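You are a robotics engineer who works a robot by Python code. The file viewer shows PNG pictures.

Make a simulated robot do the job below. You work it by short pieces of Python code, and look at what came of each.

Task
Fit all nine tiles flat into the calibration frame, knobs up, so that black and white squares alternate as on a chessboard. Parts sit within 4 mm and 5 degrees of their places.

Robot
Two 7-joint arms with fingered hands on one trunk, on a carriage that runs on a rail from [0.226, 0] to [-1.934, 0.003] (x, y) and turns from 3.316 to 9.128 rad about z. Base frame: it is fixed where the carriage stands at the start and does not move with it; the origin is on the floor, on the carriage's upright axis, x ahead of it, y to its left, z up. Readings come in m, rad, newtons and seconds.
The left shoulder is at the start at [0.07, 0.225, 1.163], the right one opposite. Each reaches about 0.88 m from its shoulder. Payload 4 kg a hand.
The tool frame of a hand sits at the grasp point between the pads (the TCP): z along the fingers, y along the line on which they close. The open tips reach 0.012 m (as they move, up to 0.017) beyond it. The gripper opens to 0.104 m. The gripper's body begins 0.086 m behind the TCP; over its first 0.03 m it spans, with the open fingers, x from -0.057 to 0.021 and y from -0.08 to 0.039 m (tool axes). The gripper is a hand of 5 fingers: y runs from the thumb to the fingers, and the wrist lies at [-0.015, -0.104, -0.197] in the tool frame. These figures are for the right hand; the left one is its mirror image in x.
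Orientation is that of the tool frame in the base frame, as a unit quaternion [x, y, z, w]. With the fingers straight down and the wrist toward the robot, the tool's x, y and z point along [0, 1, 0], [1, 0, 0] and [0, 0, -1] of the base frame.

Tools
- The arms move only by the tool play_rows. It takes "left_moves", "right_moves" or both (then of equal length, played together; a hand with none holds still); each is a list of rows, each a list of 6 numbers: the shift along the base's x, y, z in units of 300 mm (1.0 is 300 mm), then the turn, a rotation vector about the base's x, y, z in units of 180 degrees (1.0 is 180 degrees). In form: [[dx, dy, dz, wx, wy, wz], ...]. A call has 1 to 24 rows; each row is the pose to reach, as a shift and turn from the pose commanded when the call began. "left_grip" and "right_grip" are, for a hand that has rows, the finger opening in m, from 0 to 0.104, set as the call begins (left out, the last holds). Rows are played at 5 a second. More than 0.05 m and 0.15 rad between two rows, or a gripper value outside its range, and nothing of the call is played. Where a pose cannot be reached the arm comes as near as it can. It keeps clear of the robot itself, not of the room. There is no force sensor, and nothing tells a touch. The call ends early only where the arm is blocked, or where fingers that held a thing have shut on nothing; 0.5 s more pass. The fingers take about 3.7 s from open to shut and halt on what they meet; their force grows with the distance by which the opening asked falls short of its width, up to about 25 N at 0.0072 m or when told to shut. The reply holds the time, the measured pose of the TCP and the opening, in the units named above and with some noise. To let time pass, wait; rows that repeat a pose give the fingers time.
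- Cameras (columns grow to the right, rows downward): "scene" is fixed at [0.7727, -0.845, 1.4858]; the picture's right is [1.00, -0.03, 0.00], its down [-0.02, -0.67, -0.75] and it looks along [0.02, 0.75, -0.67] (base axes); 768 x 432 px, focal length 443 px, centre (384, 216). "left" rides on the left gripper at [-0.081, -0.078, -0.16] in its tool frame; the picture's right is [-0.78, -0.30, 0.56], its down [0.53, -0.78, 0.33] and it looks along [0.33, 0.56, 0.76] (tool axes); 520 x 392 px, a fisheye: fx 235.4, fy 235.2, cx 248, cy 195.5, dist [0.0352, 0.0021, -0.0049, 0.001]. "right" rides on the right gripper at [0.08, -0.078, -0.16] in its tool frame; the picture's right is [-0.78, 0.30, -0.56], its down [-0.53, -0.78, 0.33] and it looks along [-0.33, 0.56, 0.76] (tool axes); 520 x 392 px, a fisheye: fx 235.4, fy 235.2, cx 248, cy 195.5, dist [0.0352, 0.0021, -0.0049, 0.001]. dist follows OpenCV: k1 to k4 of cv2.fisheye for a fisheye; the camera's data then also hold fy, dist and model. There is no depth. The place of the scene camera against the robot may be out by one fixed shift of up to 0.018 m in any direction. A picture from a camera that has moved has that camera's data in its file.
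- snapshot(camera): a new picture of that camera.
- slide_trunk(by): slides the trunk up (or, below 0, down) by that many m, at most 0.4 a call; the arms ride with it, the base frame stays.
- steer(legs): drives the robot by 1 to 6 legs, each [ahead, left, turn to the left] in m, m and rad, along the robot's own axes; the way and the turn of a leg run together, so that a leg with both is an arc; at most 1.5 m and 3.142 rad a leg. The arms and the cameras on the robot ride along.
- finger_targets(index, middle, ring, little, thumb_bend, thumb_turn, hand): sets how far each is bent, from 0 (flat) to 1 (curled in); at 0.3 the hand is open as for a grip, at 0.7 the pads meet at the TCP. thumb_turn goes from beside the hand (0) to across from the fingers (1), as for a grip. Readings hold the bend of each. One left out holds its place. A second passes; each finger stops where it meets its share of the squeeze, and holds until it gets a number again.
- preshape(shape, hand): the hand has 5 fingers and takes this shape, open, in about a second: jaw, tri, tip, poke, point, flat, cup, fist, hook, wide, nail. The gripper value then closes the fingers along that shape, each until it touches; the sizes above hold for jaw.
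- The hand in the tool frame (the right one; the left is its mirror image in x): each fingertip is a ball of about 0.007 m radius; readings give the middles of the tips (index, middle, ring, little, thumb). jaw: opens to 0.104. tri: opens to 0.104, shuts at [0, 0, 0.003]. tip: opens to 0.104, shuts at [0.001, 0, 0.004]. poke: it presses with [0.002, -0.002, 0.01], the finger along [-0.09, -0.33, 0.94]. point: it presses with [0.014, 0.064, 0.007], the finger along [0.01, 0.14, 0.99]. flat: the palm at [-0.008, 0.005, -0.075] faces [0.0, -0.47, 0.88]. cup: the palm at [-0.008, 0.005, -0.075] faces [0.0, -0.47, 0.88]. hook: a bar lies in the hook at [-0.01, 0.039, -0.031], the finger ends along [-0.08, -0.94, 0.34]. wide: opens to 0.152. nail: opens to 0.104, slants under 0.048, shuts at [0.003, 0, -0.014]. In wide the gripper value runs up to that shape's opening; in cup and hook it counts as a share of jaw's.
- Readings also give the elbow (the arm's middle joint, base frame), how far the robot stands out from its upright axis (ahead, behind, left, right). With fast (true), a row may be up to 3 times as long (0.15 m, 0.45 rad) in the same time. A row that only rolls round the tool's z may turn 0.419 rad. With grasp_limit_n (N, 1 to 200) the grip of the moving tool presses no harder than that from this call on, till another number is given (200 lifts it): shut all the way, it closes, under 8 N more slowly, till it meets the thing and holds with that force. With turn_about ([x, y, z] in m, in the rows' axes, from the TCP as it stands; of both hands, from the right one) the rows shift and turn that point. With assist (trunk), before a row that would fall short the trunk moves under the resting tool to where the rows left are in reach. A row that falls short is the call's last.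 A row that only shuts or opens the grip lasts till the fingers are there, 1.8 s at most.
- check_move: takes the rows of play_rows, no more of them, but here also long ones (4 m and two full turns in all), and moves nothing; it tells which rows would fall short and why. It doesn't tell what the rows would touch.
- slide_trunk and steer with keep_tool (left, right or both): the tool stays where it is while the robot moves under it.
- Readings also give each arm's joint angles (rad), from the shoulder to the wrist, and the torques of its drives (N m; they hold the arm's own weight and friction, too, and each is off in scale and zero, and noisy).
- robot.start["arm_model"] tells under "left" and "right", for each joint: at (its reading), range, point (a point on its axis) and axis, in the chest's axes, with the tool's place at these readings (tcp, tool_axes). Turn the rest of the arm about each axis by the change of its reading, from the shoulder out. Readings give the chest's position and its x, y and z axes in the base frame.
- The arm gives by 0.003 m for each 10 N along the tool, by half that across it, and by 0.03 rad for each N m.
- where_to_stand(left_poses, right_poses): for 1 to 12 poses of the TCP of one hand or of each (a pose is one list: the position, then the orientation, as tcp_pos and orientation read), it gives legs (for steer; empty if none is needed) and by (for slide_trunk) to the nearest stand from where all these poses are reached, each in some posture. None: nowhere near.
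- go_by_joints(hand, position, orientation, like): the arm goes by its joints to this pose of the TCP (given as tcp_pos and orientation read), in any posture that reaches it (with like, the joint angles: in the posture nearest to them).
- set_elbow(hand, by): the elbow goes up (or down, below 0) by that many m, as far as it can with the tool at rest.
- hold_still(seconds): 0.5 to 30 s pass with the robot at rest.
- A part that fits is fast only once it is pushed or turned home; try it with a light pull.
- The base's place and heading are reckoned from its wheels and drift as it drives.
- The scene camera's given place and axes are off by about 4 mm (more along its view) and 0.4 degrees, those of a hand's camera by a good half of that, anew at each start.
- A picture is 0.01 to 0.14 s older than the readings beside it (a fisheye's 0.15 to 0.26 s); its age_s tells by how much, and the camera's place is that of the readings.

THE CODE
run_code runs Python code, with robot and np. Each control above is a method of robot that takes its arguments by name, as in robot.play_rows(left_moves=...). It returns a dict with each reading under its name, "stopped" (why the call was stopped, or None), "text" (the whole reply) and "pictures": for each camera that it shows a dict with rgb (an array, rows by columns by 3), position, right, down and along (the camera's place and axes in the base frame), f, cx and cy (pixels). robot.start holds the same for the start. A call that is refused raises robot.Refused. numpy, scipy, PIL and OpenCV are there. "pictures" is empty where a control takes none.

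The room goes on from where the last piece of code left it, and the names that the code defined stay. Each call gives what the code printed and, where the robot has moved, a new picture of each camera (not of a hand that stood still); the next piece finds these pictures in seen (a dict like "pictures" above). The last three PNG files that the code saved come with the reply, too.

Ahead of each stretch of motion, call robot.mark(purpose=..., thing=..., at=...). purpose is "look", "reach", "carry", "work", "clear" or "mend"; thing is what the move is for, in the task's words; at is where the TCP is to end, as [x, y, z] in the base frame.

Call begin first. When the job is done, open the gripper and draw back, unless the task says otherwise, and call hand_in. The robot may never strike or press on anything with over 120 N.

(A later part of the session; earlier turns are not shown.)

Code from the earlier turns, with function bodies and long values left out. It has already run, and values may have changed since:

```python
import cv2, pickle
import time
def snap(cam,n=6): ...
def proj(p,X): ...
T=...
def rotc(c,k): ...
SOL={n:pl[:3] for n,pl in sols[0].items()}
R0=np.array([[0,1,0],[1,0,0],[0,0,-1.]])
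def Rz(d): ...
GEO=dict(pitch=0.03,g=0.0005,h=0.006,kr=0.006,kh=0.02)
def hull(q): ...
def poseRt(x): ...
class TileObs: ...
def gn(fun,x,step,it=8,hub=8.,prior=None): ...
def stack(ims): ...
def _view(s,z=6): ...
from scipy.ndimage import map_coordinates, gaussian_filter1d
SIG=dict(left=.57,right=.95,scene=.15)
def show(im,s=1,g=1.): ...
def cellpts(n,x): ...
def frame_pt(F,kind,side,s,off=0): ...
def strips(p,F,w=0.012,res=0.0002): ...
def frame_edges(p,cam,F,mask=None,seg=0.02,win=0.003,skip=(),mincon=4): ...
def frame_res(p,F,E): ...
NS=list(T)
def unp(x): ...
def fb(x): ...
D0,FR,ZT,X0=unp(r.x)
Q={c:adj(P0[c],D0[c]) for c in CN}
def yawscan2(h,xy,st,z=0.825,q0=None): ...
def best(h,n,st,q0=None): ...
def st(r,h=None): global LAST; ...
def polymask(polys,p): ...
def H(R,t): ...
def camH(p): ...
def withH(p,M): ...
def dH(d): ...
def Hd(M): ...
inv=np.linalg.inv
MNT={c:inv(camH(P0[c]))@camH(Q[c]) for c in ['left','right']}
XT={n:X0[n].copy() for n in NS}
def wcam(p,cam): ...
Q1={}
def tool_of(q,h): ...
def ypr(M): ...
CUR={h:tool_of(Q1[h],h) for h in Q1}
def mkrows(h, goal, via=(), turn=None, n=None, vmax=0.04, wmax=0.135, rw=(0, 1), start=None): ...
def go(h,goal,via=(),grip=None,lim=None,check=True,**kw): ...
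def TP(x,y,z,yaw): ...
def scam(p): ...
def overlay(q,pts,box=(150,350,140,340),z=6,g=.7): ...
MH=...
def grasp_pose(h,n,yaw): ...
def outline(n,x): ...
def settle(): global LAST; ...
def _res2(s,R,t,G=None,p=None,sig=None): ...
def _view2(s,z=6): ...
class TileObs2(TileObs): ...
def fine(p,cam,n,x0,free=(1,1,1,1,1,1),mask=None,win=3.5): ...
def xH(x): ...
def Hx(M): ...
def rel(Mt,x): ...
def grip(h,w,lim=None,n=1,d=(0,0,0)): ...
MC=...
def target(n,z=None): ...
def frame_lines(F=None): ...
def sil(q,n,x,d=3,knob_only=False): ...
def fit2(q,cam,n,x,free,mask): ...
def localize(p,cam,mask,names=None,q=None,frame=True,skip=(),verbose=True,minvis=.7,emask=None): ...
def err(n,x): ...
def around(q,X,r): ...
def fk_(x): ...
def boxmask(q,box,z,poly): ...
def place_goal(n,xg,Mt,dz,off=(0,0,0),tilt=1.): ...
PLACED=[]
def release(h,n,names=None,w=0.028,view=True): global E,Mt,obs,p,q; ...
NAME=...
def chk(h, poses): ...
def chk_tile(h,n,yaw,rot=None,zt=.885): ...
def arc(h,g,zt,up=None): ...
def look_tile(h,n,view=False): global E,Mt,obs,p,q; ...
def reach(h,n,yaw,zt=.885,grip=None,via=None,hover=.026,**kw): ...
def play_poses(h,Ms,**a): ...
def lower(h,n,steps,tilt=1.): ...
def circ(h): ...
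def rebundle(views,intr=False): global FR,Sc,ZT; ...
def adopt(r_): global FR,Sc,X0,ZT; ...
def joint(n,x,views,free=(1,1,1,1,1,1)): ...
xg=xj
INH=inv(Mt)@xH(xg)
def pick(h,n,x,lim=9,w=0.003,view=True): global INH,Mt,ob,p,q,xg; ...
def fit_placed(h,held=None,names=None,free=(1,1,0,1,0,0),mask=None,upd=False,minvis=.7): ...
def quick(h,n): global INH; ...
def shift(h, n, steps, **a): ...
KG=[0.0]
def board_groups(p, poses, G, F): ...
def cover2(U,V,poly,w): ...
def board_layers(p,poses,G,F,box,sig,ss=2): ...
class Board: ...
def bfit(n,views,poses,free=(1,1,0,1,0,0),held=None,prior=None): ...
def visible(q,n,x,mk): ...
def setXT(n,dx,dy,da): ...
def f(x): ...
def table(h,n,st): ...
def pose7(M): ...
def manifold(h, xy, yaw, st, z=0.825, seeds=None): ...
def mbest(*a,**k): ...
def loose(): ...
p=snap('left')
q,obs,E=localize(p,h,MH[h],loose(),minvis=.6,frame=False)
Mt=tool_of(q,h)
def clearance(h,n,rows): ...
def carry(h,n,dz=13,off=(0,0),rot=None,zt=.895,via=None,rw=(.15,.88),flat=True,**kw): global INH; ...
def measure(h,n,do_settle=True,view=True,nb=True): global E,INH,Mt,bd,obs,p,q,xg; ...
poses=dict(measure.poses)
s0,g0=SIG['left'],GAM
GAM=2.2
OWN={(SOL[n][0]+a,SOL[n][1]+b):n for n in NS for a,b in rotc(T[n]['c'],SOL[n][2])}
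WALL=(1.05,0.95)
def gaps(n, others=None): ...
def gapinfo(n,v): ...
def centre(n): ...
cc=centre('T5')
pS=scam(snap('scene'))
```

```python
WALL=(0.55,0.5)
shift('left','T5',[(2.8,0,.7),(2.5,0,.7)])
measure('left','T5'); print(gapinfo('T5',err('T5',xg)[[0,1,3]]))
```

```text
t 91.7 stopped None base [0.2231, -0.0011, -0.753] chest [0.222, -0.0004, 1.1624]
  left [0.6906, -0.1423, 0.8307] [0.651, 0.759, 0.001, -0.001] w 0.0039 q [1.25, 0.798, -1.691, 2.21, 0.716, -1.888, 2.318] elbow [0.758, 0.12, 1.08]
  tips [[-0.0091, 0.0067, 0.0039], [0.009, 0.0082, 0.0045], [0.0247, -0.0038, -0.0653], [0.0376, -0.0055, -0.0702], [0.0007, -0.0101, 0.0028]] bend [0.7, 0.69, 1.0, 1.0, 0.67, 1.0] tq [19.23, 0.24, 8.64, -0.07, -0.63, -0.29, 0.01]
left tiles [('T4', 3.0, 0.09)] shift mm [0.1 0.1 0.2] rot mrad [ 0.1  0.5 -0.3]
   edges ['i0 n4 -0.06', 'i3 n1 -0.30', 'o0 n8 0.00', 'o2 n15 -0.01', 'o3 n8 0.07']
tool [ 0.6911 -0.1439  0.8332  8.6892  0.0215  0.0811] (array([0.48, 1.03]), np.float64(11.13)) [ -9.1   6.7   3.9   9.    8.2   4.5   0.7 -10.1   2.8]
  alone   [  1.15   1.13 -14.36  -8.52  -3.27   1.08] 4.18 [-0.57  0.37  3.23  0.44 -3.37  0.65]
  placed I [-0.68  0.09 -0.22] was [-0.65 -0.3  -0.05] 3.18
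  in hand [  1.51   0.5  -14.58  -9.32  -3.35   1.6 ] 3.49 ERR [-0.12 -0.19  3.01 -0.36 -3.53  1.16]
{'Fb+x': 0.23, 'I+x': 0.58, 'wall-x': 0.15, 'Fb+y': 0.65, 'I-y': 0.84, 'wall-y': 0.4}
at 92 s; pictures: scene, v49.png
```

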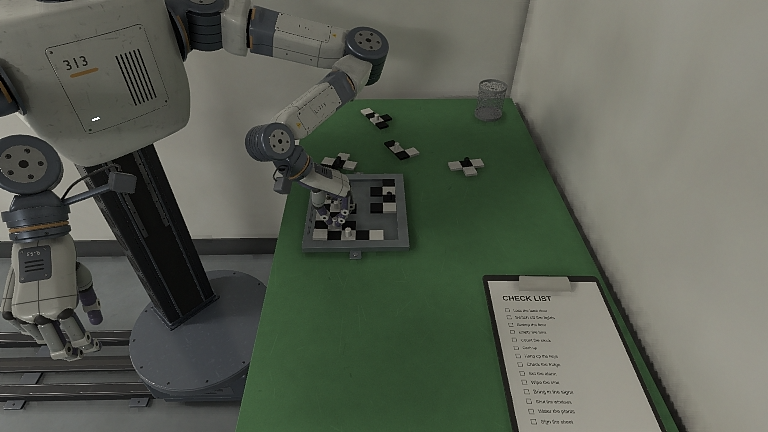

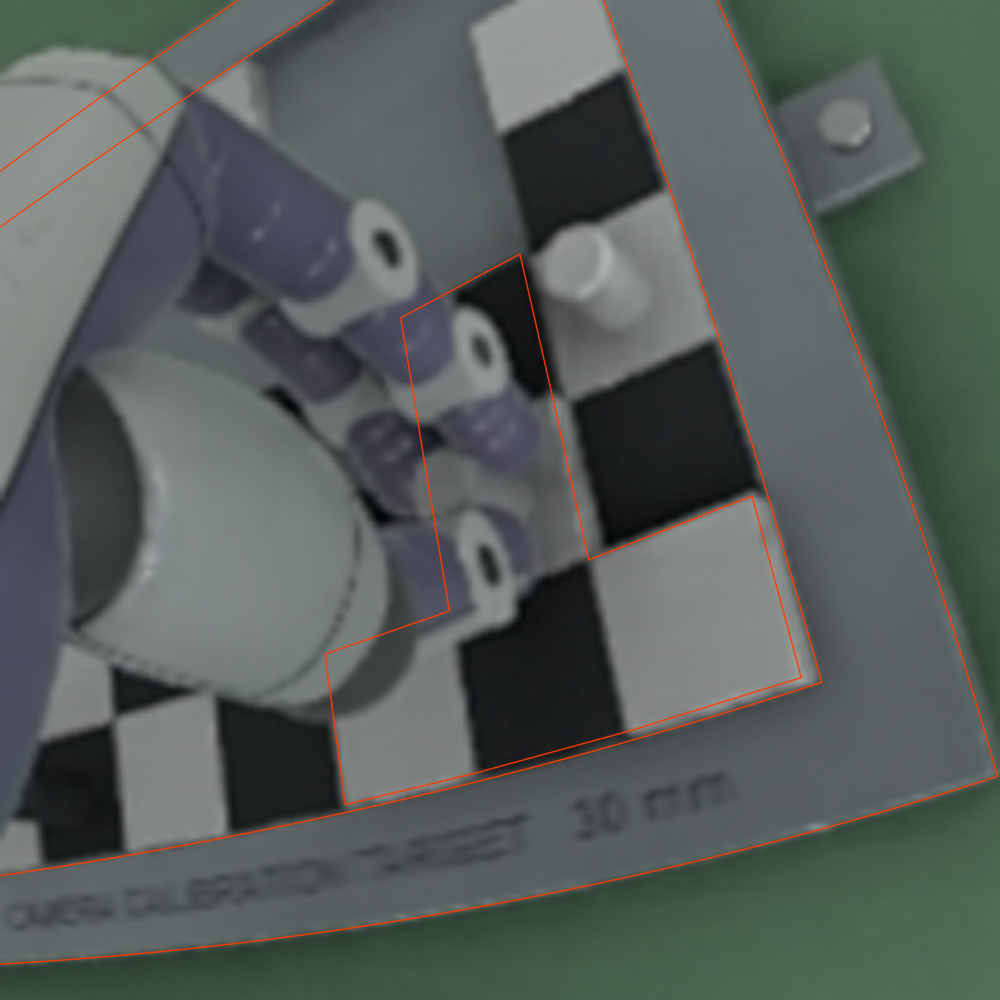

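```python
shift('left','T5',[(2.8,-0.05,.9)])
measure('left','T5'); print(gapinfo('T5',err('T5',xg)[[0,1,3]]))
pS=scam(snap('scene')); show(overlay(pS,frame_lines()+[(outline('T5',xg),None)],box=around(pS,xg[:3],30),z=12))
```

```text
t 92.8 stopped None base [0.223, -0.0011, -0.753] chest [0.2221, -0.0008, 1.1624]
  left [0.691, -0.1416, 0.8313] [0.652, 0.758, 0.001, -0.001] w 0.004 q [1.248, 0.801, -1.693, 2.211, 0.712, -1.883, 2.314] elbow [0.759, 0.1214, 1.0796]
  tips [[-0.0091, 0.0067, 0.0039], [0.009, 0.0082, 0.0045], [0.0247, -0.0038, -0.0653], [0.0376, -0.0055, -0.0702], [0.0007, -0.0101, 0.0028]] bend [0.7, 0.7, 1.0, 1.0, 0.67, 1.0] tq [18.63, 0.73, 8.07, -0.38, -0.62, -0.64, 0.0]
left tiles [('T4', 3.2, 0.1)] shift mm [-0.   1.4  0.6] rot mrad [-0.5  1.7 -2.2]
   edges ['i0 n4 -0.07', 'o0 n8 0.02', 'o2 n15 -0.04', 'o3 n9 -0.13']
tool [ 0.6921 -0.1419  0.8323  8.5856  0.0133  0.1653] (array([0.33, 0.94]), np.float64(11.05)) [ -9.1   6.7   3.9   9.    7.8   2.6   0.7 -10.1   2.8]
  alone   [  0.48   0.26 -12.81  -8.88  -0.83   0.49] 4.41 [-0.17  1.34  3.86 -0.02 -0.88  0.52]
  placed I [-0.26  1.46 -0.75] was [-0.65 -0.3  -0.05] 4.22
  in hand [  0.39  -0.63 -12.3   -9.52  -1.51   1.47] 3.09 ERR [-0.13  0.45  4.36 -0.67 -1.7   1.4 ]
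{'Fb+x': 0.02, 'I+x': 0.67, 'wall-x': -0.11, 'Fb+y': -0.19, 'I-y': 1.24, 'wall-y': 1.13}
at 93 s; pictures: scene, v50.png, v51.png
```

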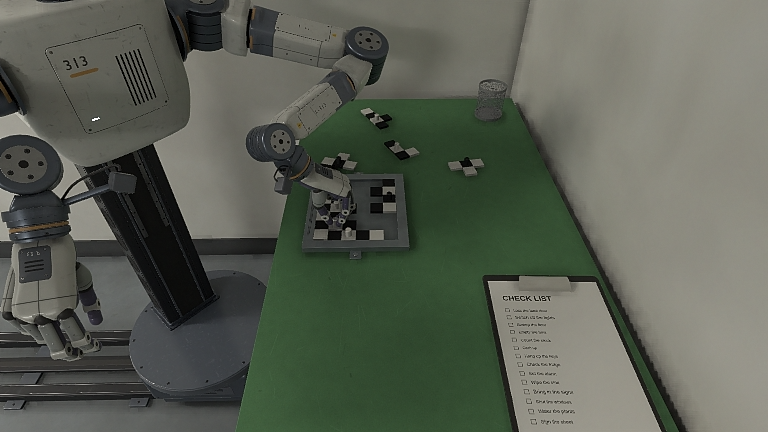

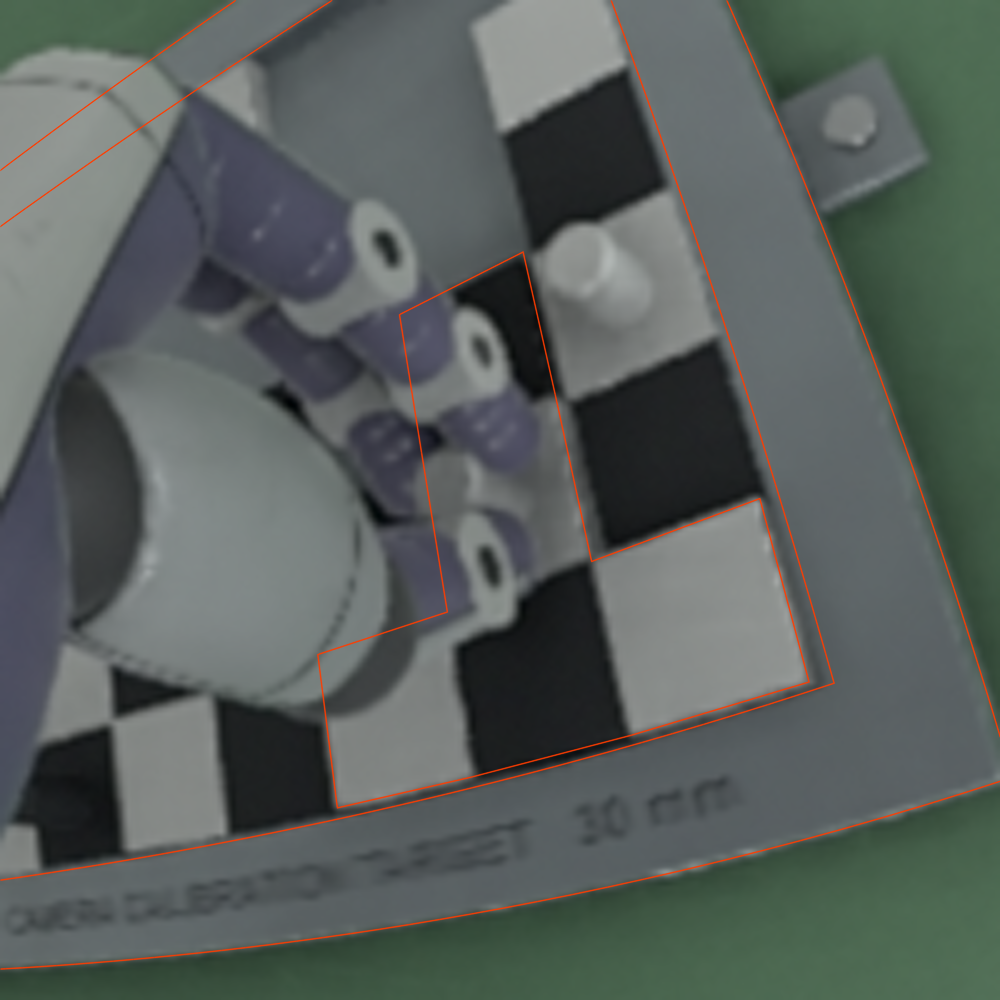

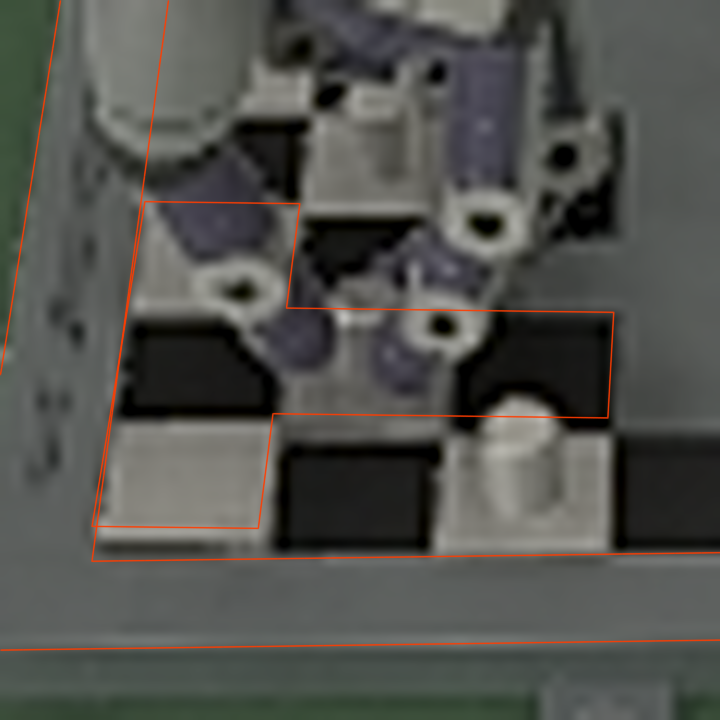

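```python
FH=[0.0130]
_bg0=board_groups
def board_groups(p,poses,G,F):
    gs=_bg0(p,poses,G,F); Rf=Rz(F[3]); W=lambda P:np.asarray(P,float)@Rf.T+F[:3]; a,b,w=F[4:7]; of=Rf.T@(p['position']-F[:3]); hh=F[7] if len(F)>7 else FH[0]
    Co=np.array([[a+w,-b-w],[a+w,b+w],[-a-w,b+w],[-a-w,-b-w]]); tb=[]; ro=[]
    for k in range(4):
        A,B=Co[k],Co[(k+1)%4]; d=(B-A)/np.linalg.norm(B-A); nn=np.array([d[1],-d[0]])
        for s in range(8):
            P_,Q_=A+(B-A)*s/8,A+(B-A)*(s+1)/8
            if nn@(of[:2]-A)>0: ro.append([('ro',W([[*P_,0],[*P_,-hh],[*Q_,-hh],[*Q_,0],[*(Q_-nn*.002),0],[*(P_-nn*.002),0]]))])
        for s in range(4):
            P_,Q_=A+(B-A)*s/4-d*.03,A+(B-A)*(s+1)/4+d*.03
            tb.append([('tb',W([[*(P_-nn*.01),0],[*(Q_-nn*.01),0],[*(Q_+nn*.05),0],[*(P_+nn*.05),0]]))])
    return tb+ro+gs
BC=['bg','Wt','Bt','Ws','Bs','k','rim','rs','tb','ro']
def polyimg(p,X,d=0):
    m=np.zeros(p['rgb'].shape[:2],np.uint8); cv2.fillConvexPoly(m,hull(proj(p,X)).round().astype(np.int32),1)
    return (cv2.dilate(m,np.ones((2*d+1,2*d+1),np.uint8)) if d else m)>0
class Board:
    def __init__(s,p,cam,poses,focus,mask,win=2.5,band=5,outer=False):
        s.p=p; s.sig=SIG[cam]; s.gam=1.3 if cam=='scene' else GAM; s.win=win
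        m=np.zeros(p['rgb'].shape[:2],bool)
        for n in focus: m|=sil(p,n,poses[n],band)
        ins=np.zeros(m.shape,np.uint8); Fo=FR.copy(); Fo[6]-=.005; cv2.fillPoly(ins,[proj(p,frame_lines(Fo)[1][0]).round().astype(np.int32)],1)
        m&=ins>0
        if outer:
            for dz in (0,FH[0]): cv2.fillPoly(ins,[proj(p,frame_lines()[1][0]-[0,0,dz]).round().astype(np.int32)],1)
            m=cv2.dilate(ins,np.ones((9,9),np.uint8))>0; W=lambda P:np.asarray(P,float)@Rz(FR[3]).T+FR[:3]
            for sg in (1,-1): m&=~polyimg(p,W([[a,sg*b,z] for a in (-.013,.013) for b in (.126,.152) for z in (0,-.013)]),2)
            for n in loose():
                if n not in poses: m&=~sil(p,n,XT[n],3)
        for n in poses: m&=~sil(p,n,poses[n],2,knob_only=True)
        if mask is not None: m&=mask
        vs,us=np.nonzero(m); Hh,W=m.shape; s.box=b=(max(0,us.min()-4),min(W,us.max()+5),max(0,vs.min()-4),min(Hh,vs.max()+5))
        s.m=m[b[2]:b[3],b[0]:b[1]]; s.raw=p['rgb'][b[2]:b[3],b[0]:b[1]].astype(float); s.im=(128*(s.raw/128)**s.gam).astype(np.float32)
        s.wt=(((cv2.GaussianBlur(s.raw.mean(2),(0,0),.7)+15)/128)**(1-s.gam)/s.gam).astype(np.float32)
        A=board_layers(p,poses,GEO,FR,b,s.sig); ed=(A.max(2)<.9).astype(np.uint8)
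        s.e=s.m&(cv2.dilate(ed,np.ones((3,3),np.uint8))>0); s.m=s.m&(cv2.dilate(ed,np.ones((9,9),np.uint8))>0); s.co=None
    def res(s,poses,G=None,F=None,p=None):
        A=board_layers(p or s.p,poses,G or GEO,FR if F is None else F,s.box,s.sig); K=len(BC)
        w2=s.wt**2*s.m; bl=lambda a:cv2.GaussianBlur(a,(0,0),s.win,borderType=cv2.BORDER_CONSTANT)[s.e]
        if s.co is None:
            cg=np.zeros((K,3))
            for i in (0,1,2,6,8):
                mm=s.m&(A[...,i]>.93); cg[i]=np.median(s.im[mm],0) if mm.sum()>3 else np.nan
            if np.isnan(cg[1,0]): cg[1]=100
            if np.isnan(cg[2,0]): cg[2]=cg[1]*.03
            if np.isnan(cg[6,0]): cg[6]=cg[1]*.4
            if np.isnan(cg[0,0]): cg[0]=cg[6]*.3
            if np.isnan(cg[8,0]): cg[8]=cg[6]*.3
            cg[3]=cg[1]*.3; cg[4]=cg[2]*.4; cg[7]=cg[6]*.25; cg[9]=cg[6]*.4; s.co=cg
            s.use=[i for i in range(K) if i!=5 and (i<5 or A[...,i][s.m].sum()>0)]
        us=s.use; K=len(us); N=int(s.e.sum()); M=np.zeros((N,K,K)); b=np.zeros((N,K,3)); Ac=[np.ascontiguousarray(A[...,i]) for i in us]
        for i in range(K):
            aw=Ac[i]*w2
            for j in range(i,K):
                t_=aw*Ac[j]
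                if t_.any(): M[:,i,j]=M[:,j,i]=bl(t_)
            b[:,i]=bl(aw[...,None]*s.im)
        lam=np.array([1e-2,1e-4,3e-2,1e-2,2e-1,1,1e-4,2e-2,1e-4,1e-2])[us]
        co=np.linalg.solve(M+np.diag(lam),b+lam[:,None]*s.co[us])
        if 9 in us:   # the frame's outer side has the hue of its top
            k=us.index(9); hue=s.co[9]/s.co[9].mean(); co[:,k]=co[:,k].mean(1)[:,None]*hue
        s.fit=np.einsum('nk,nkc->nc',A[s.e][:,us],co)
        return ((s.fit-s.im[s.e])*s.wt[s.e][:,None]).ravel()
    view=_view2
def bloc(q0,cam,mask,poses,obs=(),qprior=None,free=(),held=None,tsig=(.3,.3,.25),it=5):
    # camera pose (turned about the frame's middle) and, with priors, the placed tiles, from the picture
    board_groups.held=[held] if held else []; b=Board(q0,cam,poses,[],mask,outer=True); C=H(np.eye(3),FR[:3]); M0=camH(q0); Mp=camH(qprior or q0); SC=14.
    def un(x):
        P_=dict(poses)
        for i,n in enumerate(free): P_[n]=poses[n]+[x[6+3*i],x[7+3*i],0,x[8+3*i],0,0]
        return withH(q0,C@dH(x[:6])@inv(C)@M0),P_
    def f(x):
        qq,P_=un(x); ex=[(proj(qq,X)-uv).ravel()/.2 for n,uv,e,X,v in obs]+[Hd(inv(Mp)@camH(qq))/np.r_[[.002]*3,[.003]*3],(x[6:].reshape(-1,3)/(np.array(tsig)*[1e-3,1e-3,1])).ravel()]
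        return np.r_[b.res(P_,p=qq),np.tile(np.concatenate(ex)*SC/20,400)]
    x,e,sd=gn(f,np.zeros(6+3*len(free)),[5e-5,5e-5,1e-4,5e-4,5e-4,4e-4]+[5e-5,5e-5,.06]*len(free),it=it,hub=4)
    qq,P_=un(x); return qq,P_,e,b
t0=time.time(); q_=wcam(p,'left'); mk=MC['left']&~sil(q,'T5',xg,4); poses={m:XT[m] for m in PLACED}; poses['T5']=xg
qq=q
for rep in range(2): qq,P_,e,b=bloc(qq,'left',mk,poses,obs,q_,free=['I','S','Fb'],held='T5'); print(ypr(tool_of(qq,'left')),e,{m:err(m,P_[m])[[0,1,3]] for m in PLACED},time.time()-t0)
show(b.view(2.5))
x,e,sd=gn(lambda x:b.res(P_,F=np.r_[FR[:4],x]),np.r_[FR[4:],FH],[5e-5,5e-5,5e-5,2e-4],hub=4); print(x*1e3,sd*1e3,e)
xg,e,sd,bd=bfit('T5',[(qq,'left',MC['left'],1)],P_,(1,1,1,1,1,1),held='T5'); print(err('T5',xg),rel(tool_of(qq,'left'),xg),e)
```

```text
[ 0.6922 -0.1428  0.8318  8.6994 -0.0011  0.0428] 2.954320903908905 {'U': array([ 0.31, -0.37, -0.06]), 'I': array([-0.41, -0.28,  0.02]), 'S': array([-0.21,  0.58,  0.21]), 'Fb': array([-0.07, -0.76, -0.35])} 7.712844610214233
[ 0.6922 -0.1432  0.8317  8.7336  0.0143  0.0223] 2.361216641155571 {'U': array([ 0.31, -0.37, -0.06]), 'I': array([-0.4 , -0.54, -0.03]), 'S': array([-0.27,  0.27,  0.15]), 'Fb': array([-0.13, -0.26, -0.44])} 15.53101921081543
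[ 90.4287 104.7837  21.5426  12.1313] [0.0732 0.0627 0.0778 0.763 ] 3.370440640022637
[ 1.02  2.74  0.3   0.13 -0.32 -1.2 ] [  1.93   2.74 -15.79  -8.87  -0.52  -1.16] 5.05736951005663
at 93 s; pictures: v52.png
```

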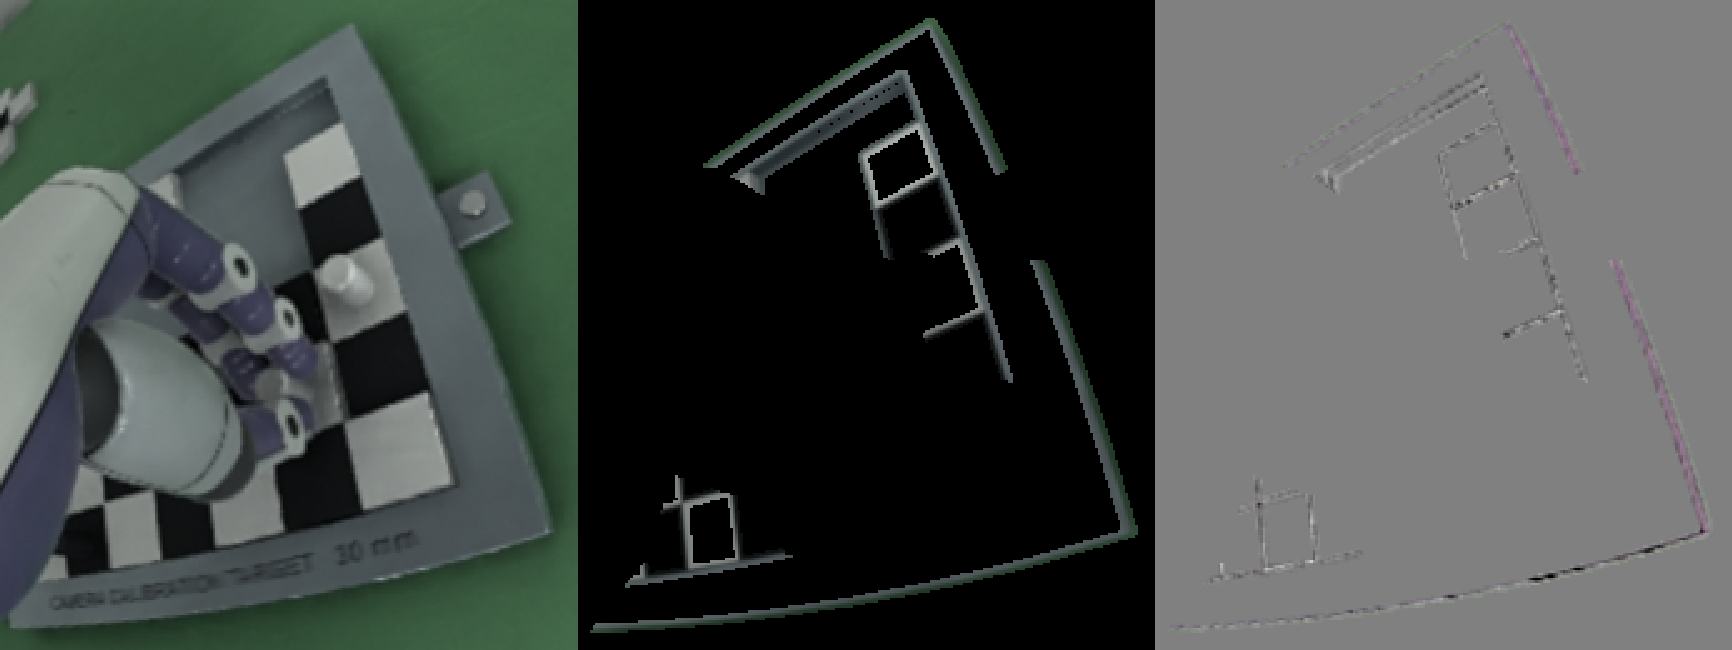

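```python
def _bres(s,poses,G=None,F=None,p=None):
    A=board_layers(p or s.p,poses,G or GEO,FR if F is None else F,s.box,s.sig); K=len(BC)
    w2=s.wt**2*s.m; bl=lambda a:cv2.GaussianBlur(a,(0,0),s.win,borderType=cv2.BORDER_CONSTANT)[s.e]
    if s.co is None:
        cg=np.zeros((K,3))
        for i in (0,1,2,6,8):
            mm=s.m&(A[...,i]>.93); cg[i]=np.median(s.im[mm],0) if mm.sum()>3 else np.nan
        if np.isnan(cg[1,0]): cg[1]=100
        if np.isnan(cg[2,0]): cg[2]=cg[1]*.03
        if np.isnan(cg[6,0]): cg[6]=cg[1]*.4
        if np.isnan(cg[0,0]): cg[0]=cg[6]*.3
        if np.isnan(cg[8,0]): cg[8]=cg[6]*.3
        cg[3]=cg[1]*.3; cg[4]=cg[2]*.4; cg[7]=cg[6]*.25; cg[9]=cg[6]*.15+cg[8]*.5; s.co=cg
        s.use=[i for i in range(K) if i!=5 and (i<5 or A[...,i][s.m].sum()>0)]
    us=s.use; K=len(us); N=int(s.e.sum()); M=np.zeros((N,K,K)); b=np.zeros((N,K,3)); Ac=[np.ascontiguousarray(A[...,i]) for i in us]
    for i in range(K):
        aw=Ac[i]*w2
        for j in range(i,K):
            t_=aw*Ac[j]
            if t_.any(): M[:,i,j]=M[:,j,i]=bl(t_)
        b[:,i]=bl(aw[...,None]*s.im)
    lam=np.array([1e-2,1e-4,3e-2,3e-3,2e-1,1,1e-4,2e-2,1e-4,2e-2])[us]
    co=np.linalg.solve(M+np.diag(lam),b+lam[:,None]*s.co[us])
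    s.fit=np.einsum('nk,nkc->nc',A[s.e][:,us],co)
    return ((s.fit-s.im[s.e])*s.wt[s.e][:,None]).ravel()
Board.res=_bres
FR[6]+=.0003; FR[4]=.09035; FR[5]=.1051
poses={m:XT[m] for m in PLACED}; poses['T5']=Hx(tool_of(qq,'left')@INH)
for rep in range(2): qq,P_,e,b=bloc(qq,'left',mk,poses,obs,q_,free=['I','S','Fb'],held='T5',tsig=(.15,.15,.15)); print(ypr(tool_of(qq,'left')),e,{m:err(m,P_[m])[[0,1,3]] for m in PLACED})
x,e,sd=gn(lambda x:b.res(P_,F=np.r_[FR[:4],x],p=qq),np.r_[FR[4:],FH],[5e-5,5e-5,5e-5,2e-4],hub=4); print(x*1e3,sd*1e3,e)
q=qq; Mt=tool_of(q,'left'); V=[]
def unrel(v): return Hx(Mt@inv(H(R0,[0,0,0]))@xH(np.r_[np.array(v[:3])*1e-3,v[3:]]))
for v in ([1.1,.85,-13.95,-9.1,.3,-.2],[1.5,.5,-14.6,-9.3,-3.3,1.6],[.4,-.6,-12.3,-9.5,-1.5,1.5]):
    P_['T5']=unrel(v); x,e,sd,bd=bfit('T5',[(q,'left',MC['left'],1)],P_,(1,1,1,1,1,1),held='T5'); print(err('T5',x),rel(Mt,x),e); V.append(bd.view(4))
show(stack(V)); show(b.view(2.5))
```

```text
[ 0.6922 -0.143   0.8314  8.7229 -0.0124 -0.0342] 2.3441281328717065 {'U': array([ 0.31, -0.37, -0.06]), 'I': array([-0.53, -0.3 , -0.06]), 'S': array([-0.42,  0.24,  0.22]), 'Fb': array([-0.31, -0.38, -0.53])}
[ 0.6922 -0.143   0.8314  8.7205 -0.0186 -0.0411] 2.3480475352878245 {'U': array([ 0.31, -0.37, -0.06]), 'I': array([-0.53, -0.3 , -0.06]), 'S': array([-0.42,  0.24,  0.21]), 'Fb': array([-0.31, -0.39, -0.52])}
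[ 90.4111 105.1408  21.528   12.3823] [0.0548 0.0395 0.0581 0.6818] 2.977885800184233
[ 0.34  0.05  2.61 -0.43 -1.08  0.75] [  0.81  -0.06 -13.21  -9.42  -0.93   0.94] 3.2501639041493804
[ 0.47  0.26  2.28 -0.43 -0.9   0.59] [  0.97   0.13 -13.54  -9.42  -0.78   0.75] 3.2763173792856115
[ 0.31 -0.03  2.7  -0.45 -1.15  0.81] [  0.77  -0.13 -13.12  -9.43  -0.99   1.02] 3.259800968459626
at 93 s; pictures: v53.png, v54.png
```

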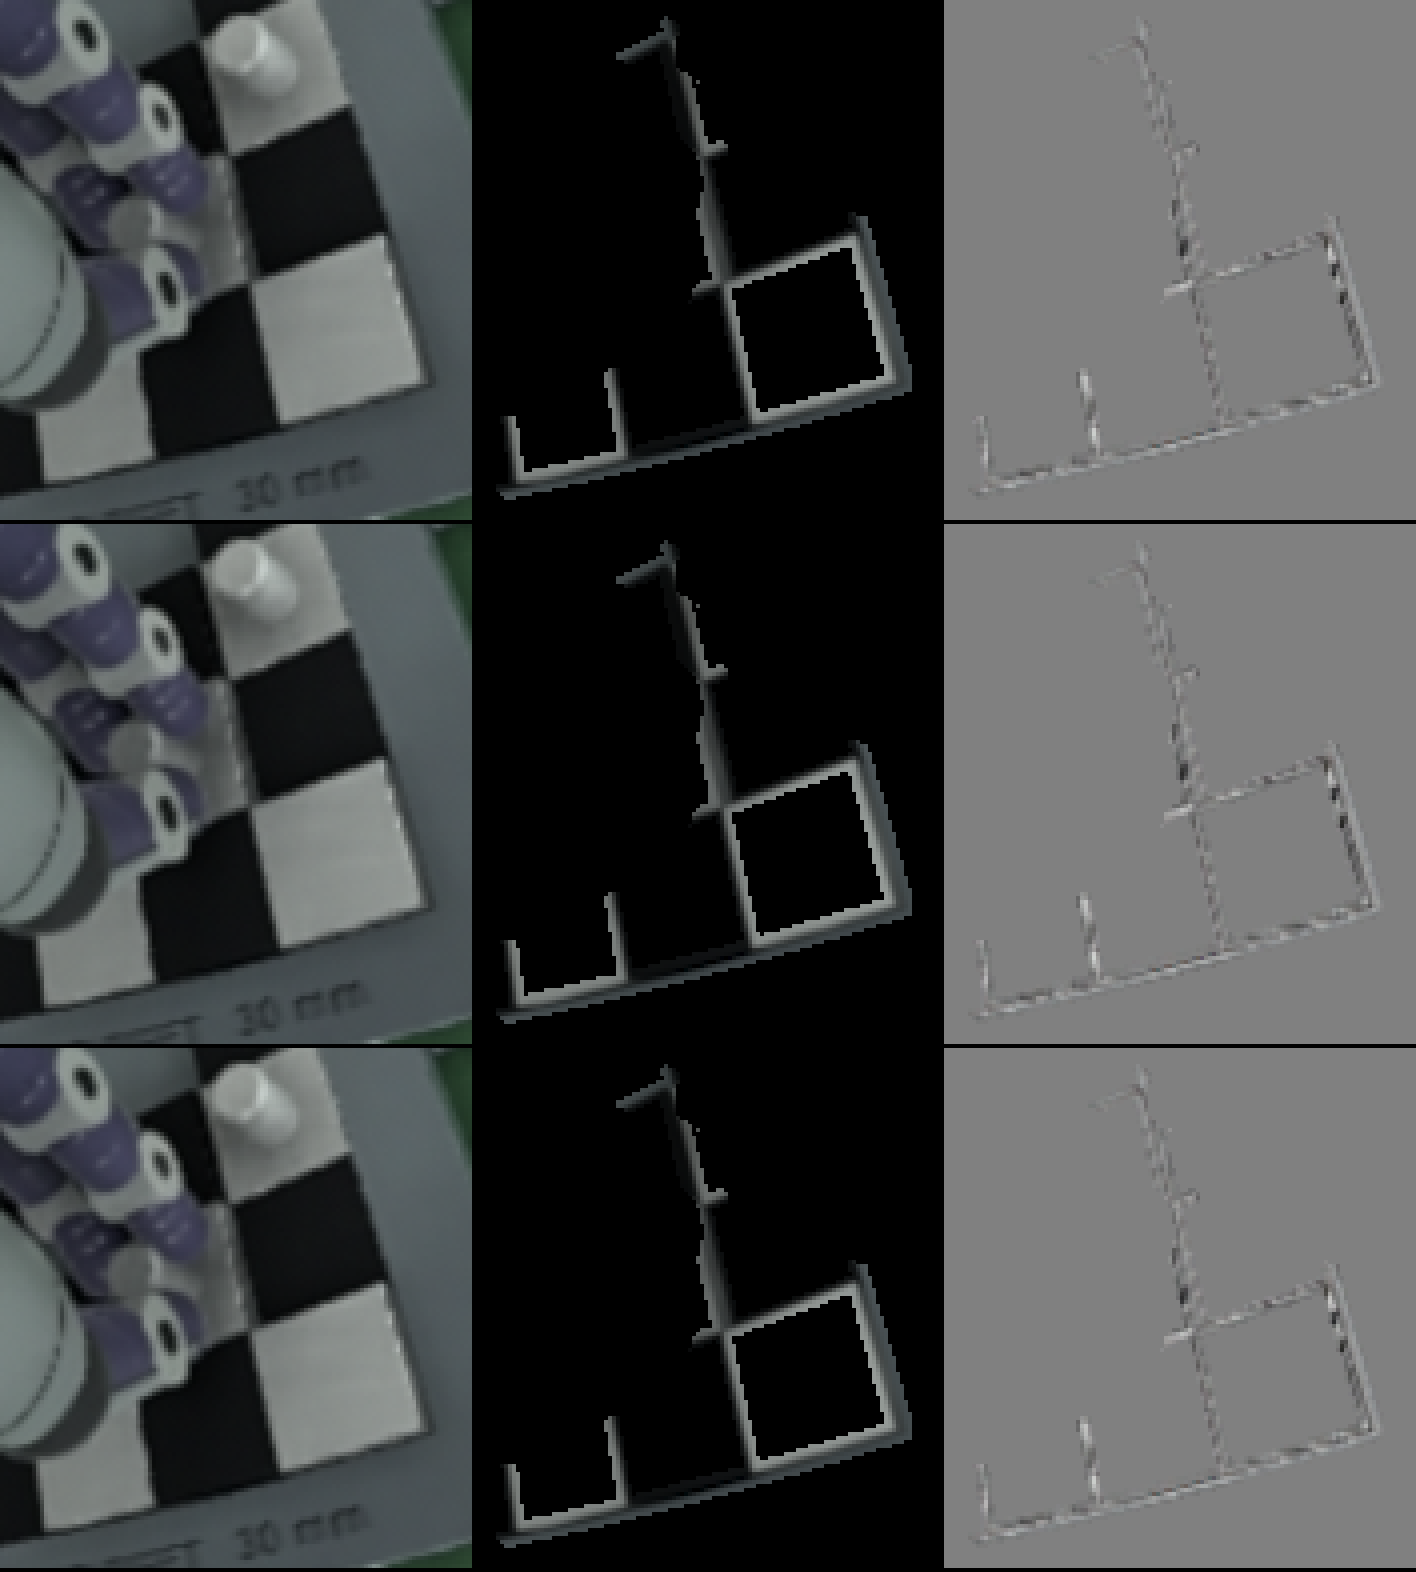

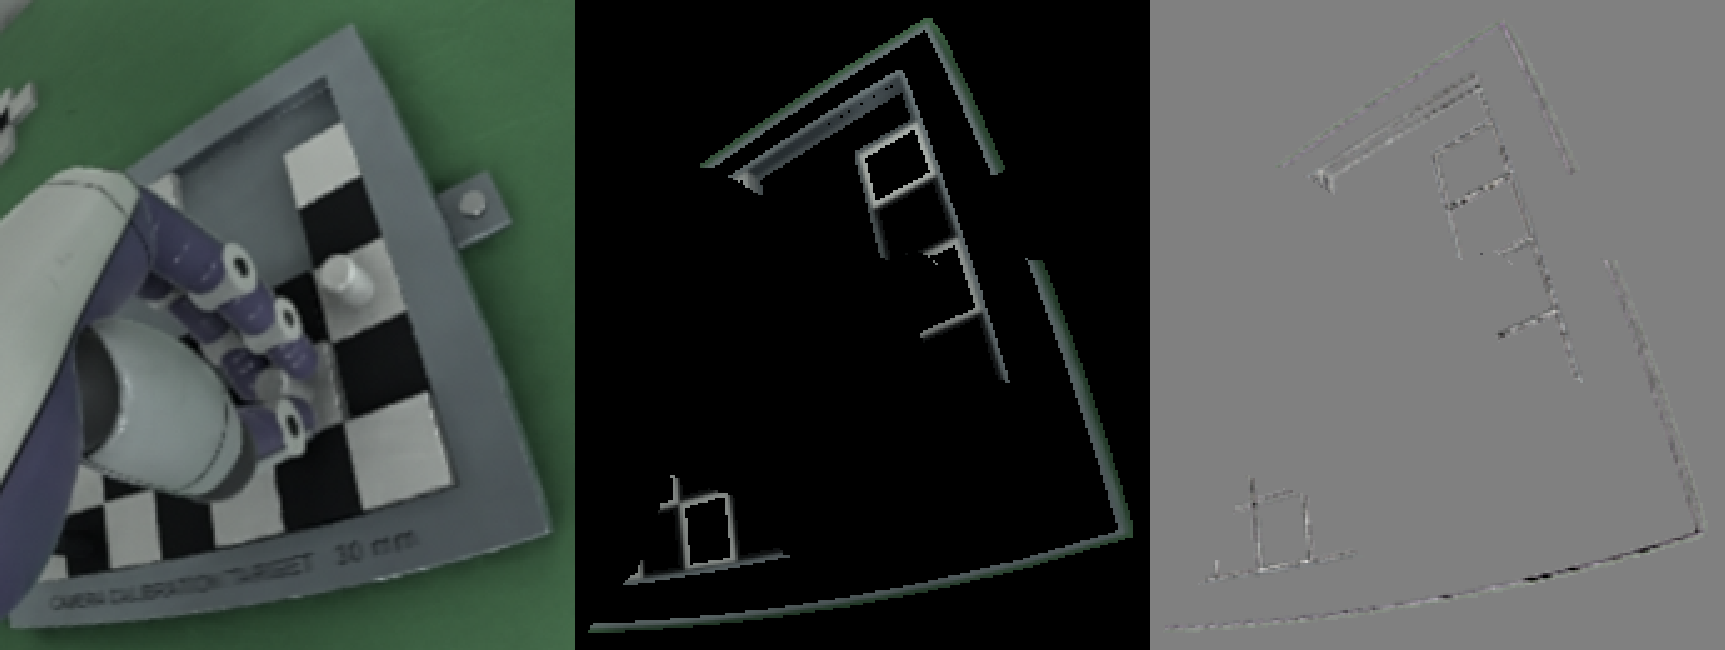

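```python
xg=unrel([.95,.1,-13.6,-9.42,-.8,.75]); INH=inv(Mt)@xH(xg); CUR['left']=Mt.copy()
CW={'left':camH(q)@inv(MNT['left'])@inv(camH(p))}
def locate(h,mask,held=None,loosen=(),tsig=(.2,.2,.2)):
    # camera, tool and placed tiles from a new picture
    global p,q,Mt,obs,E,bb
    p=snap(h); q0=wcam(p,h); mk=mask.copy(); poses={m:XT[m] for m in PLACED}
    if held: mk&=~sil(q0,held,Hx(tool_of(q0,h)@INH),4)
    of=q0['position'][:2]-FR[:2]; skip=[(1,s) for s,v in enumerate([of[0]-.112,of[1]-.127,-of[0]-.112,-of[1]-.127]) if v>0]
    q,obs,E=localize(p,h,mk,[m for m in loose() if m!=held],skip=skip,verbose=False)
    fr=[m for m in PLACED if visible(q,m,XT[m],mk)>.15]
    for rep in range(2):
        if held: poses[held]=Hx(tool_of(q,h)@INH)
        q,P_,e,bb=bloc(q,h,mk,poses,obs,q0,free=fr,held=held,tsig=tsig,it=4)
        for m in loosen:
            if m in fr: P_[m]=poses[m]=bfit(m,[(q,h,mk,1)],P_,held=held)[0]
    Mt=tool_of(q,h); CUR[h]=Mt.copy()
    print('tool',ypr(Mt),'vs readings',((ypr(Mt)-ypr(tool_of(q0,h)))*[1e3,1e3,1e3,1,1,1]).round(2),'e %.2f'%e); print('  placed',{m:err(m,P_[m])[[0,1,3]].tolist() for m in fr})
    return P_
def measure(h,n,do_settle=True,view=True,zin=None):
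    global xg,INH,bd
    if do_settle: settle()
    poses=locate(h,MC[h],held=n); print('  tips',circ(h),(np.array(LAST[h+'_fingertips'])[[0,1,4]]*1e3).ravel())
    x0=Hx(Mt@INH); x1=fine(q,h,n,x0,(1,1,0,1,1,1),mask=MC[h],win=2.5)[0]; rs=[]
    for x in (x0,x1):
        poses[n]=x; poses[n]=bfit(n,[(q,h,MC[h],1)],poses,(1,1,0,1,1,1),held=n)[0]; rs.append(bfit(n,[(q,h,MC[h],1)],poses,(1,1,1,1,1,1),held=n)); print('  fit',rel(Mt,rs[-1][0]),round(rs[-1][1],2),'ERR',err(n,rs[-1][0]),'depth fixed',err(n,poses[n]))
    xg,e,sd,bd=min(rs,key=lambda r_:r_[1]); poses[n]=xg; INH=inv(Mt)@xH(xg); measure.poses=poses
    print('  gaps',gapinfo(n,bottom(n)))
    if view: show(overlay(q,frame_lines()+[(outline(n,xg),None)],box=around(q,xg[:3],100),z=5))
def bottom(n): d=err(n,xg); b=xH(xg)[:3,2]*-7; return np.array([d[0]+b[0],d[1]+b[1],d[3]])
def release(h,n,w=0.028,view=True):
    robot.mark(purpose='clear',thing=NAME[n],at=(CUR[h][:3,3]+[0,0,.04]).round(3).tolist())
    grip(h,w); XT[n]=target(n)
    if n not in PLACED: PLACED.append(n)
    P_=locate(h,MH[h],loosen=[n]); XT[n]=P_[n]; release.poses=P_
    x,e,sd,_=bfit(n,[(q,h,MH[h],1)],P_,(1,1,1,1,1,1),held=n); print('free fit',err(n,x),round(e,2))
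    if view: show(overlay(q,[],box=around(q,XT[n][:3],110),z=4.5))
shift('left','T5',[(1,0,0),(0,-.3,0)])
release('left','T5',w=0.026)
```

```text
t 94.1 stopped None base [0.2231, -0.0011, -0.753] chest [0.2221, -0.0009, 1.1625]
  left [0.691, -0.143, 0.8279] [0.651, 0.759, 0.001, 0.0] w 0.0041 q [1.243, 0.796, -1.695, 2.206, 0.707, -1.885, 2.318] elbow [0.7557, 0.1219, 1.0787]
  tips [[-0.0091, 0.0067, 0.0039], [0.009, 0.0078, 0.0026], [0.0247, -0.0038, -0.0653], [0.0376, -0.0055, -0.0702], [0.0007, -0.0101, 0.0028]] bend [0.7, 0.7, 1.0, 1.0, 0.67, 1.0] tq [18.48, 0.37, 7.98, -0.5, -0.61, -0.49, -0.04]
t 95.7 stopped None base [0.2231, -0.0011, -0.753] chest [0.2221, -0.0008, 1.1625]
  left [0.6909, -0.1429, 0.8278] [0.651, 0.759, 0.0, 0.0] w 0.0258 q [1.243, 0.798, -1.695, 2.206, 0.707, -1.883, 2.318] elbow [0.7557, 0.1219, 1.0787]
  tips [[-0.0075, 0.0197, 0.0042], [0.0088, 0.0201, 0.0035], [0.0254, -0.0073, -0.0562], [0.0366, -0.0087, -0.0618], [0.0, -0.0209, 0.0028]] bend [0.6, 0.6, 0.96, 0.96, 0.6, 1.0] tq [19.06, 0.72, 8.18, -0.34, -0.56, -0.57, 0.0]
tool [ 0.6914 -0.1438  0.8294  8.7146  0.0267  0.0054] vs readings [-0.17 -1.69  0.35 -0.07 -0.19  0.01] e 2.15
  placed {'I': [-0.38, -0.28, -0.02], 'S': [-0.53, 0.37, 0.24], 'Fb': [-0.31, -0.32, -0.58], 'T5': [-0.42, -0.17, -0.1]}
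free fit [-0.28  0.1  -0.38 -0.06  0.4  -0.2 ] 2.76
at 96 s; pictures: scene, left, v55.png
```

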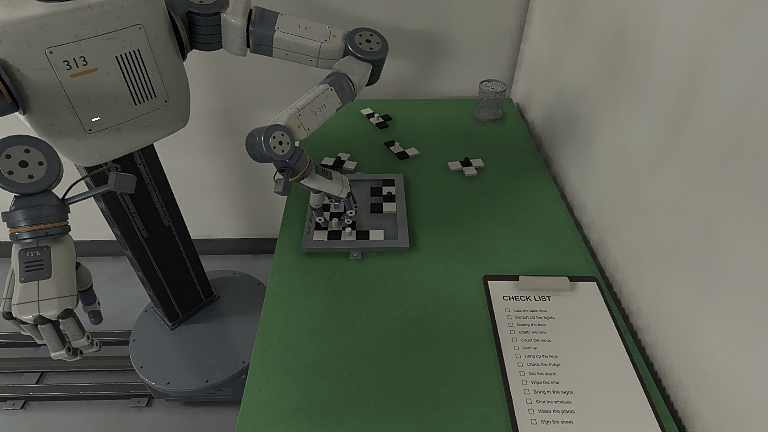

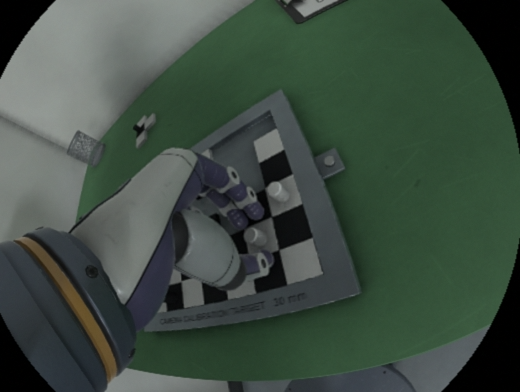

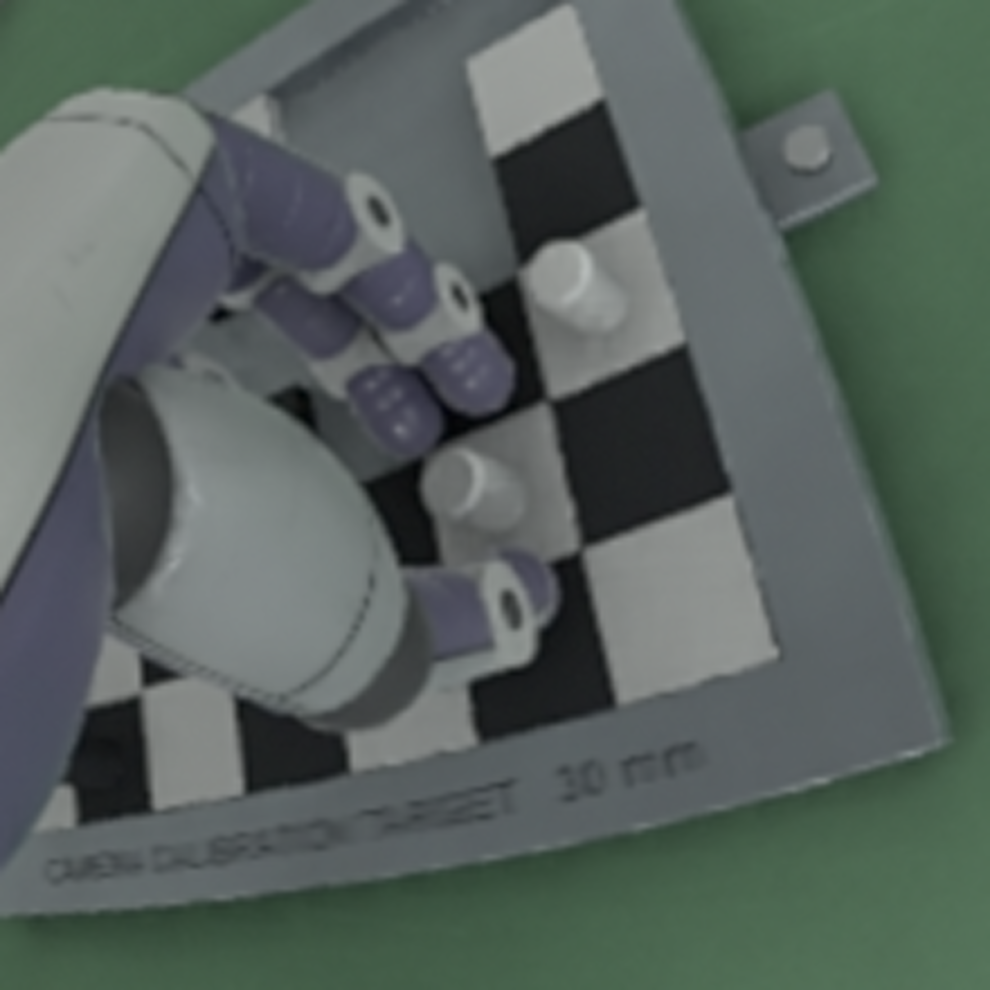

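```python
for m in ['I','S','Fb']: XT[m]=release.poses[m]
# the room's corner, a dark vertical line, in two cameras
for nm,qq in [('scene',Q['scene']),('left0',Q['left']),('left1',Q1['left'])]:
    g_=cv2.GaussianBlur(qq['rgb'].mean(2),(0,0),1); zs=np.linspace(.9,1.05 if nm=='scene' else 1.2,40); c=qq['position'][:2]; a0=np.arctan2(.55-c[1],1.3-c[0]); an=a0+np.linspace(-.1,.1,201); v=[]
    for a in an:
        xy=c+np.hypot(.55-c[1],1.3-c[0])*np.array([np.cos(a),np.sin(a)]); uv=proj(qq,np.c_[np.tile(xy,(40,1)),zs]); v.append(map_coordinates(g_,[uv[:,1],uv[:,0]],order=1).mean())
    a=an[np.argmax(gaussian_filter1d(np.array(v),5,order=2)[10:-10])+10]; globals()['cr_'+nm]=(c,np.array([np.cos(a),np.sin(a)]))
for b_ in (cr_left0,cr_left1):
    t_=np.linalg.solve(np.c_[cr_scene[1],-b_[1]],b_[0]-cr_scene[0]); print('corner',cr_scene[0]+t_[0]*cr_scene[1])
stn=(0.222,1.162,-43.15)
for y in (-40,-25,-10):
    o=manifold('left',XT['Y'][:2],y,stn,z=.85); o.sort(key=lambda v:v[2][2]); print(y,[(round(float(v[0]),2),v[2].round(2).tolist()) for v in o[::max(1,len(o)//9)]])
    print(chk_tile('left','Y',y)[:300])
```

```text
corner [1.2447 0.5449]
corner [1.244  0.5429]
-40 [(0.02, [0.51, 0.24, 0.86]), (0.25, [0.46, 0.31, 0.88]), (0.48, [0.42, 0.37, 0.93]), (0.17, [0.4, 0.42, 1.01]), (0.01, [0.4, 0.44, 1.05]), (0.21, [0.77, 0.1, 1.14]), (0.39, [0.76, 0.13, 1.22]), (0.32, [0.74, 0.18, 1.28]), (0.31, [0.7, 0.24, 1.32]), (0.07, [0.66, 0.29, 1.34])]
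left hand would fall short: row 2, 3, 4, 5, 6 (row 2: joint 4 at its end (1 is at the shoulder); short by 0.054 m and 0.087 rad; another posture of the arm reaches the last pose; with assist the robot looks for a place from which the rows are in reach)
-25 [(0.07, [0.52, 0.21, 0.85]), (0.12, [0.5, 0.23, 0.85]), (0.27, [0.46, 0.28, 0.86]), (0.48, [0.41, 0.36, 0.92]), (0.09, [0.39, 0.42, 1.02]), (0.14, [0.75, 0.06, 1.08]), (0.42, [0.77, 0.1, 1.19]), (0.44, [0.75, 0.16, 1.28]), (0.33, [0.7, 0.23, 1.33])]
left hand would fall short: row 2, 3, 4, 5, 6 (row 2: joint 4 at its end (1 is at the shoulder); short by 0.048 m and 0.07 rad; another posture of the arm reaches the last pose; with assist the robot looks for a place from which the rows are in reach)
-10 [(0.01, [0.38, 0.44, 1.06]), (0.14, [0.41, 0.46, 1.17]), (0.23, [0.46, 0.44, 1.25]), (0.09, [0.75, 0.14, 1.28]), (0.15, [0.74, 0.15, 1.29]), (0.3, [0.51, 0.41, 1.3]), (0.31, [0.52, 0.41, 1.31]), (0.32, [0.53, 0.4, 1.32]), (0.15, [0.55, 0.38, 1.34]), (0.07, [0.62, 0.32, 1.36])]
left hand would fall short: row 2, 3, 4, 5, 6 (row 2: joint 4 at its end (1 is at the shoulder); short by 0.04 m and 0.035 rad; another posture of the arm reaches the last pose; with assist the robot looks for a place from which the rows are in reach)
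at 96 s; pictures: scene
```

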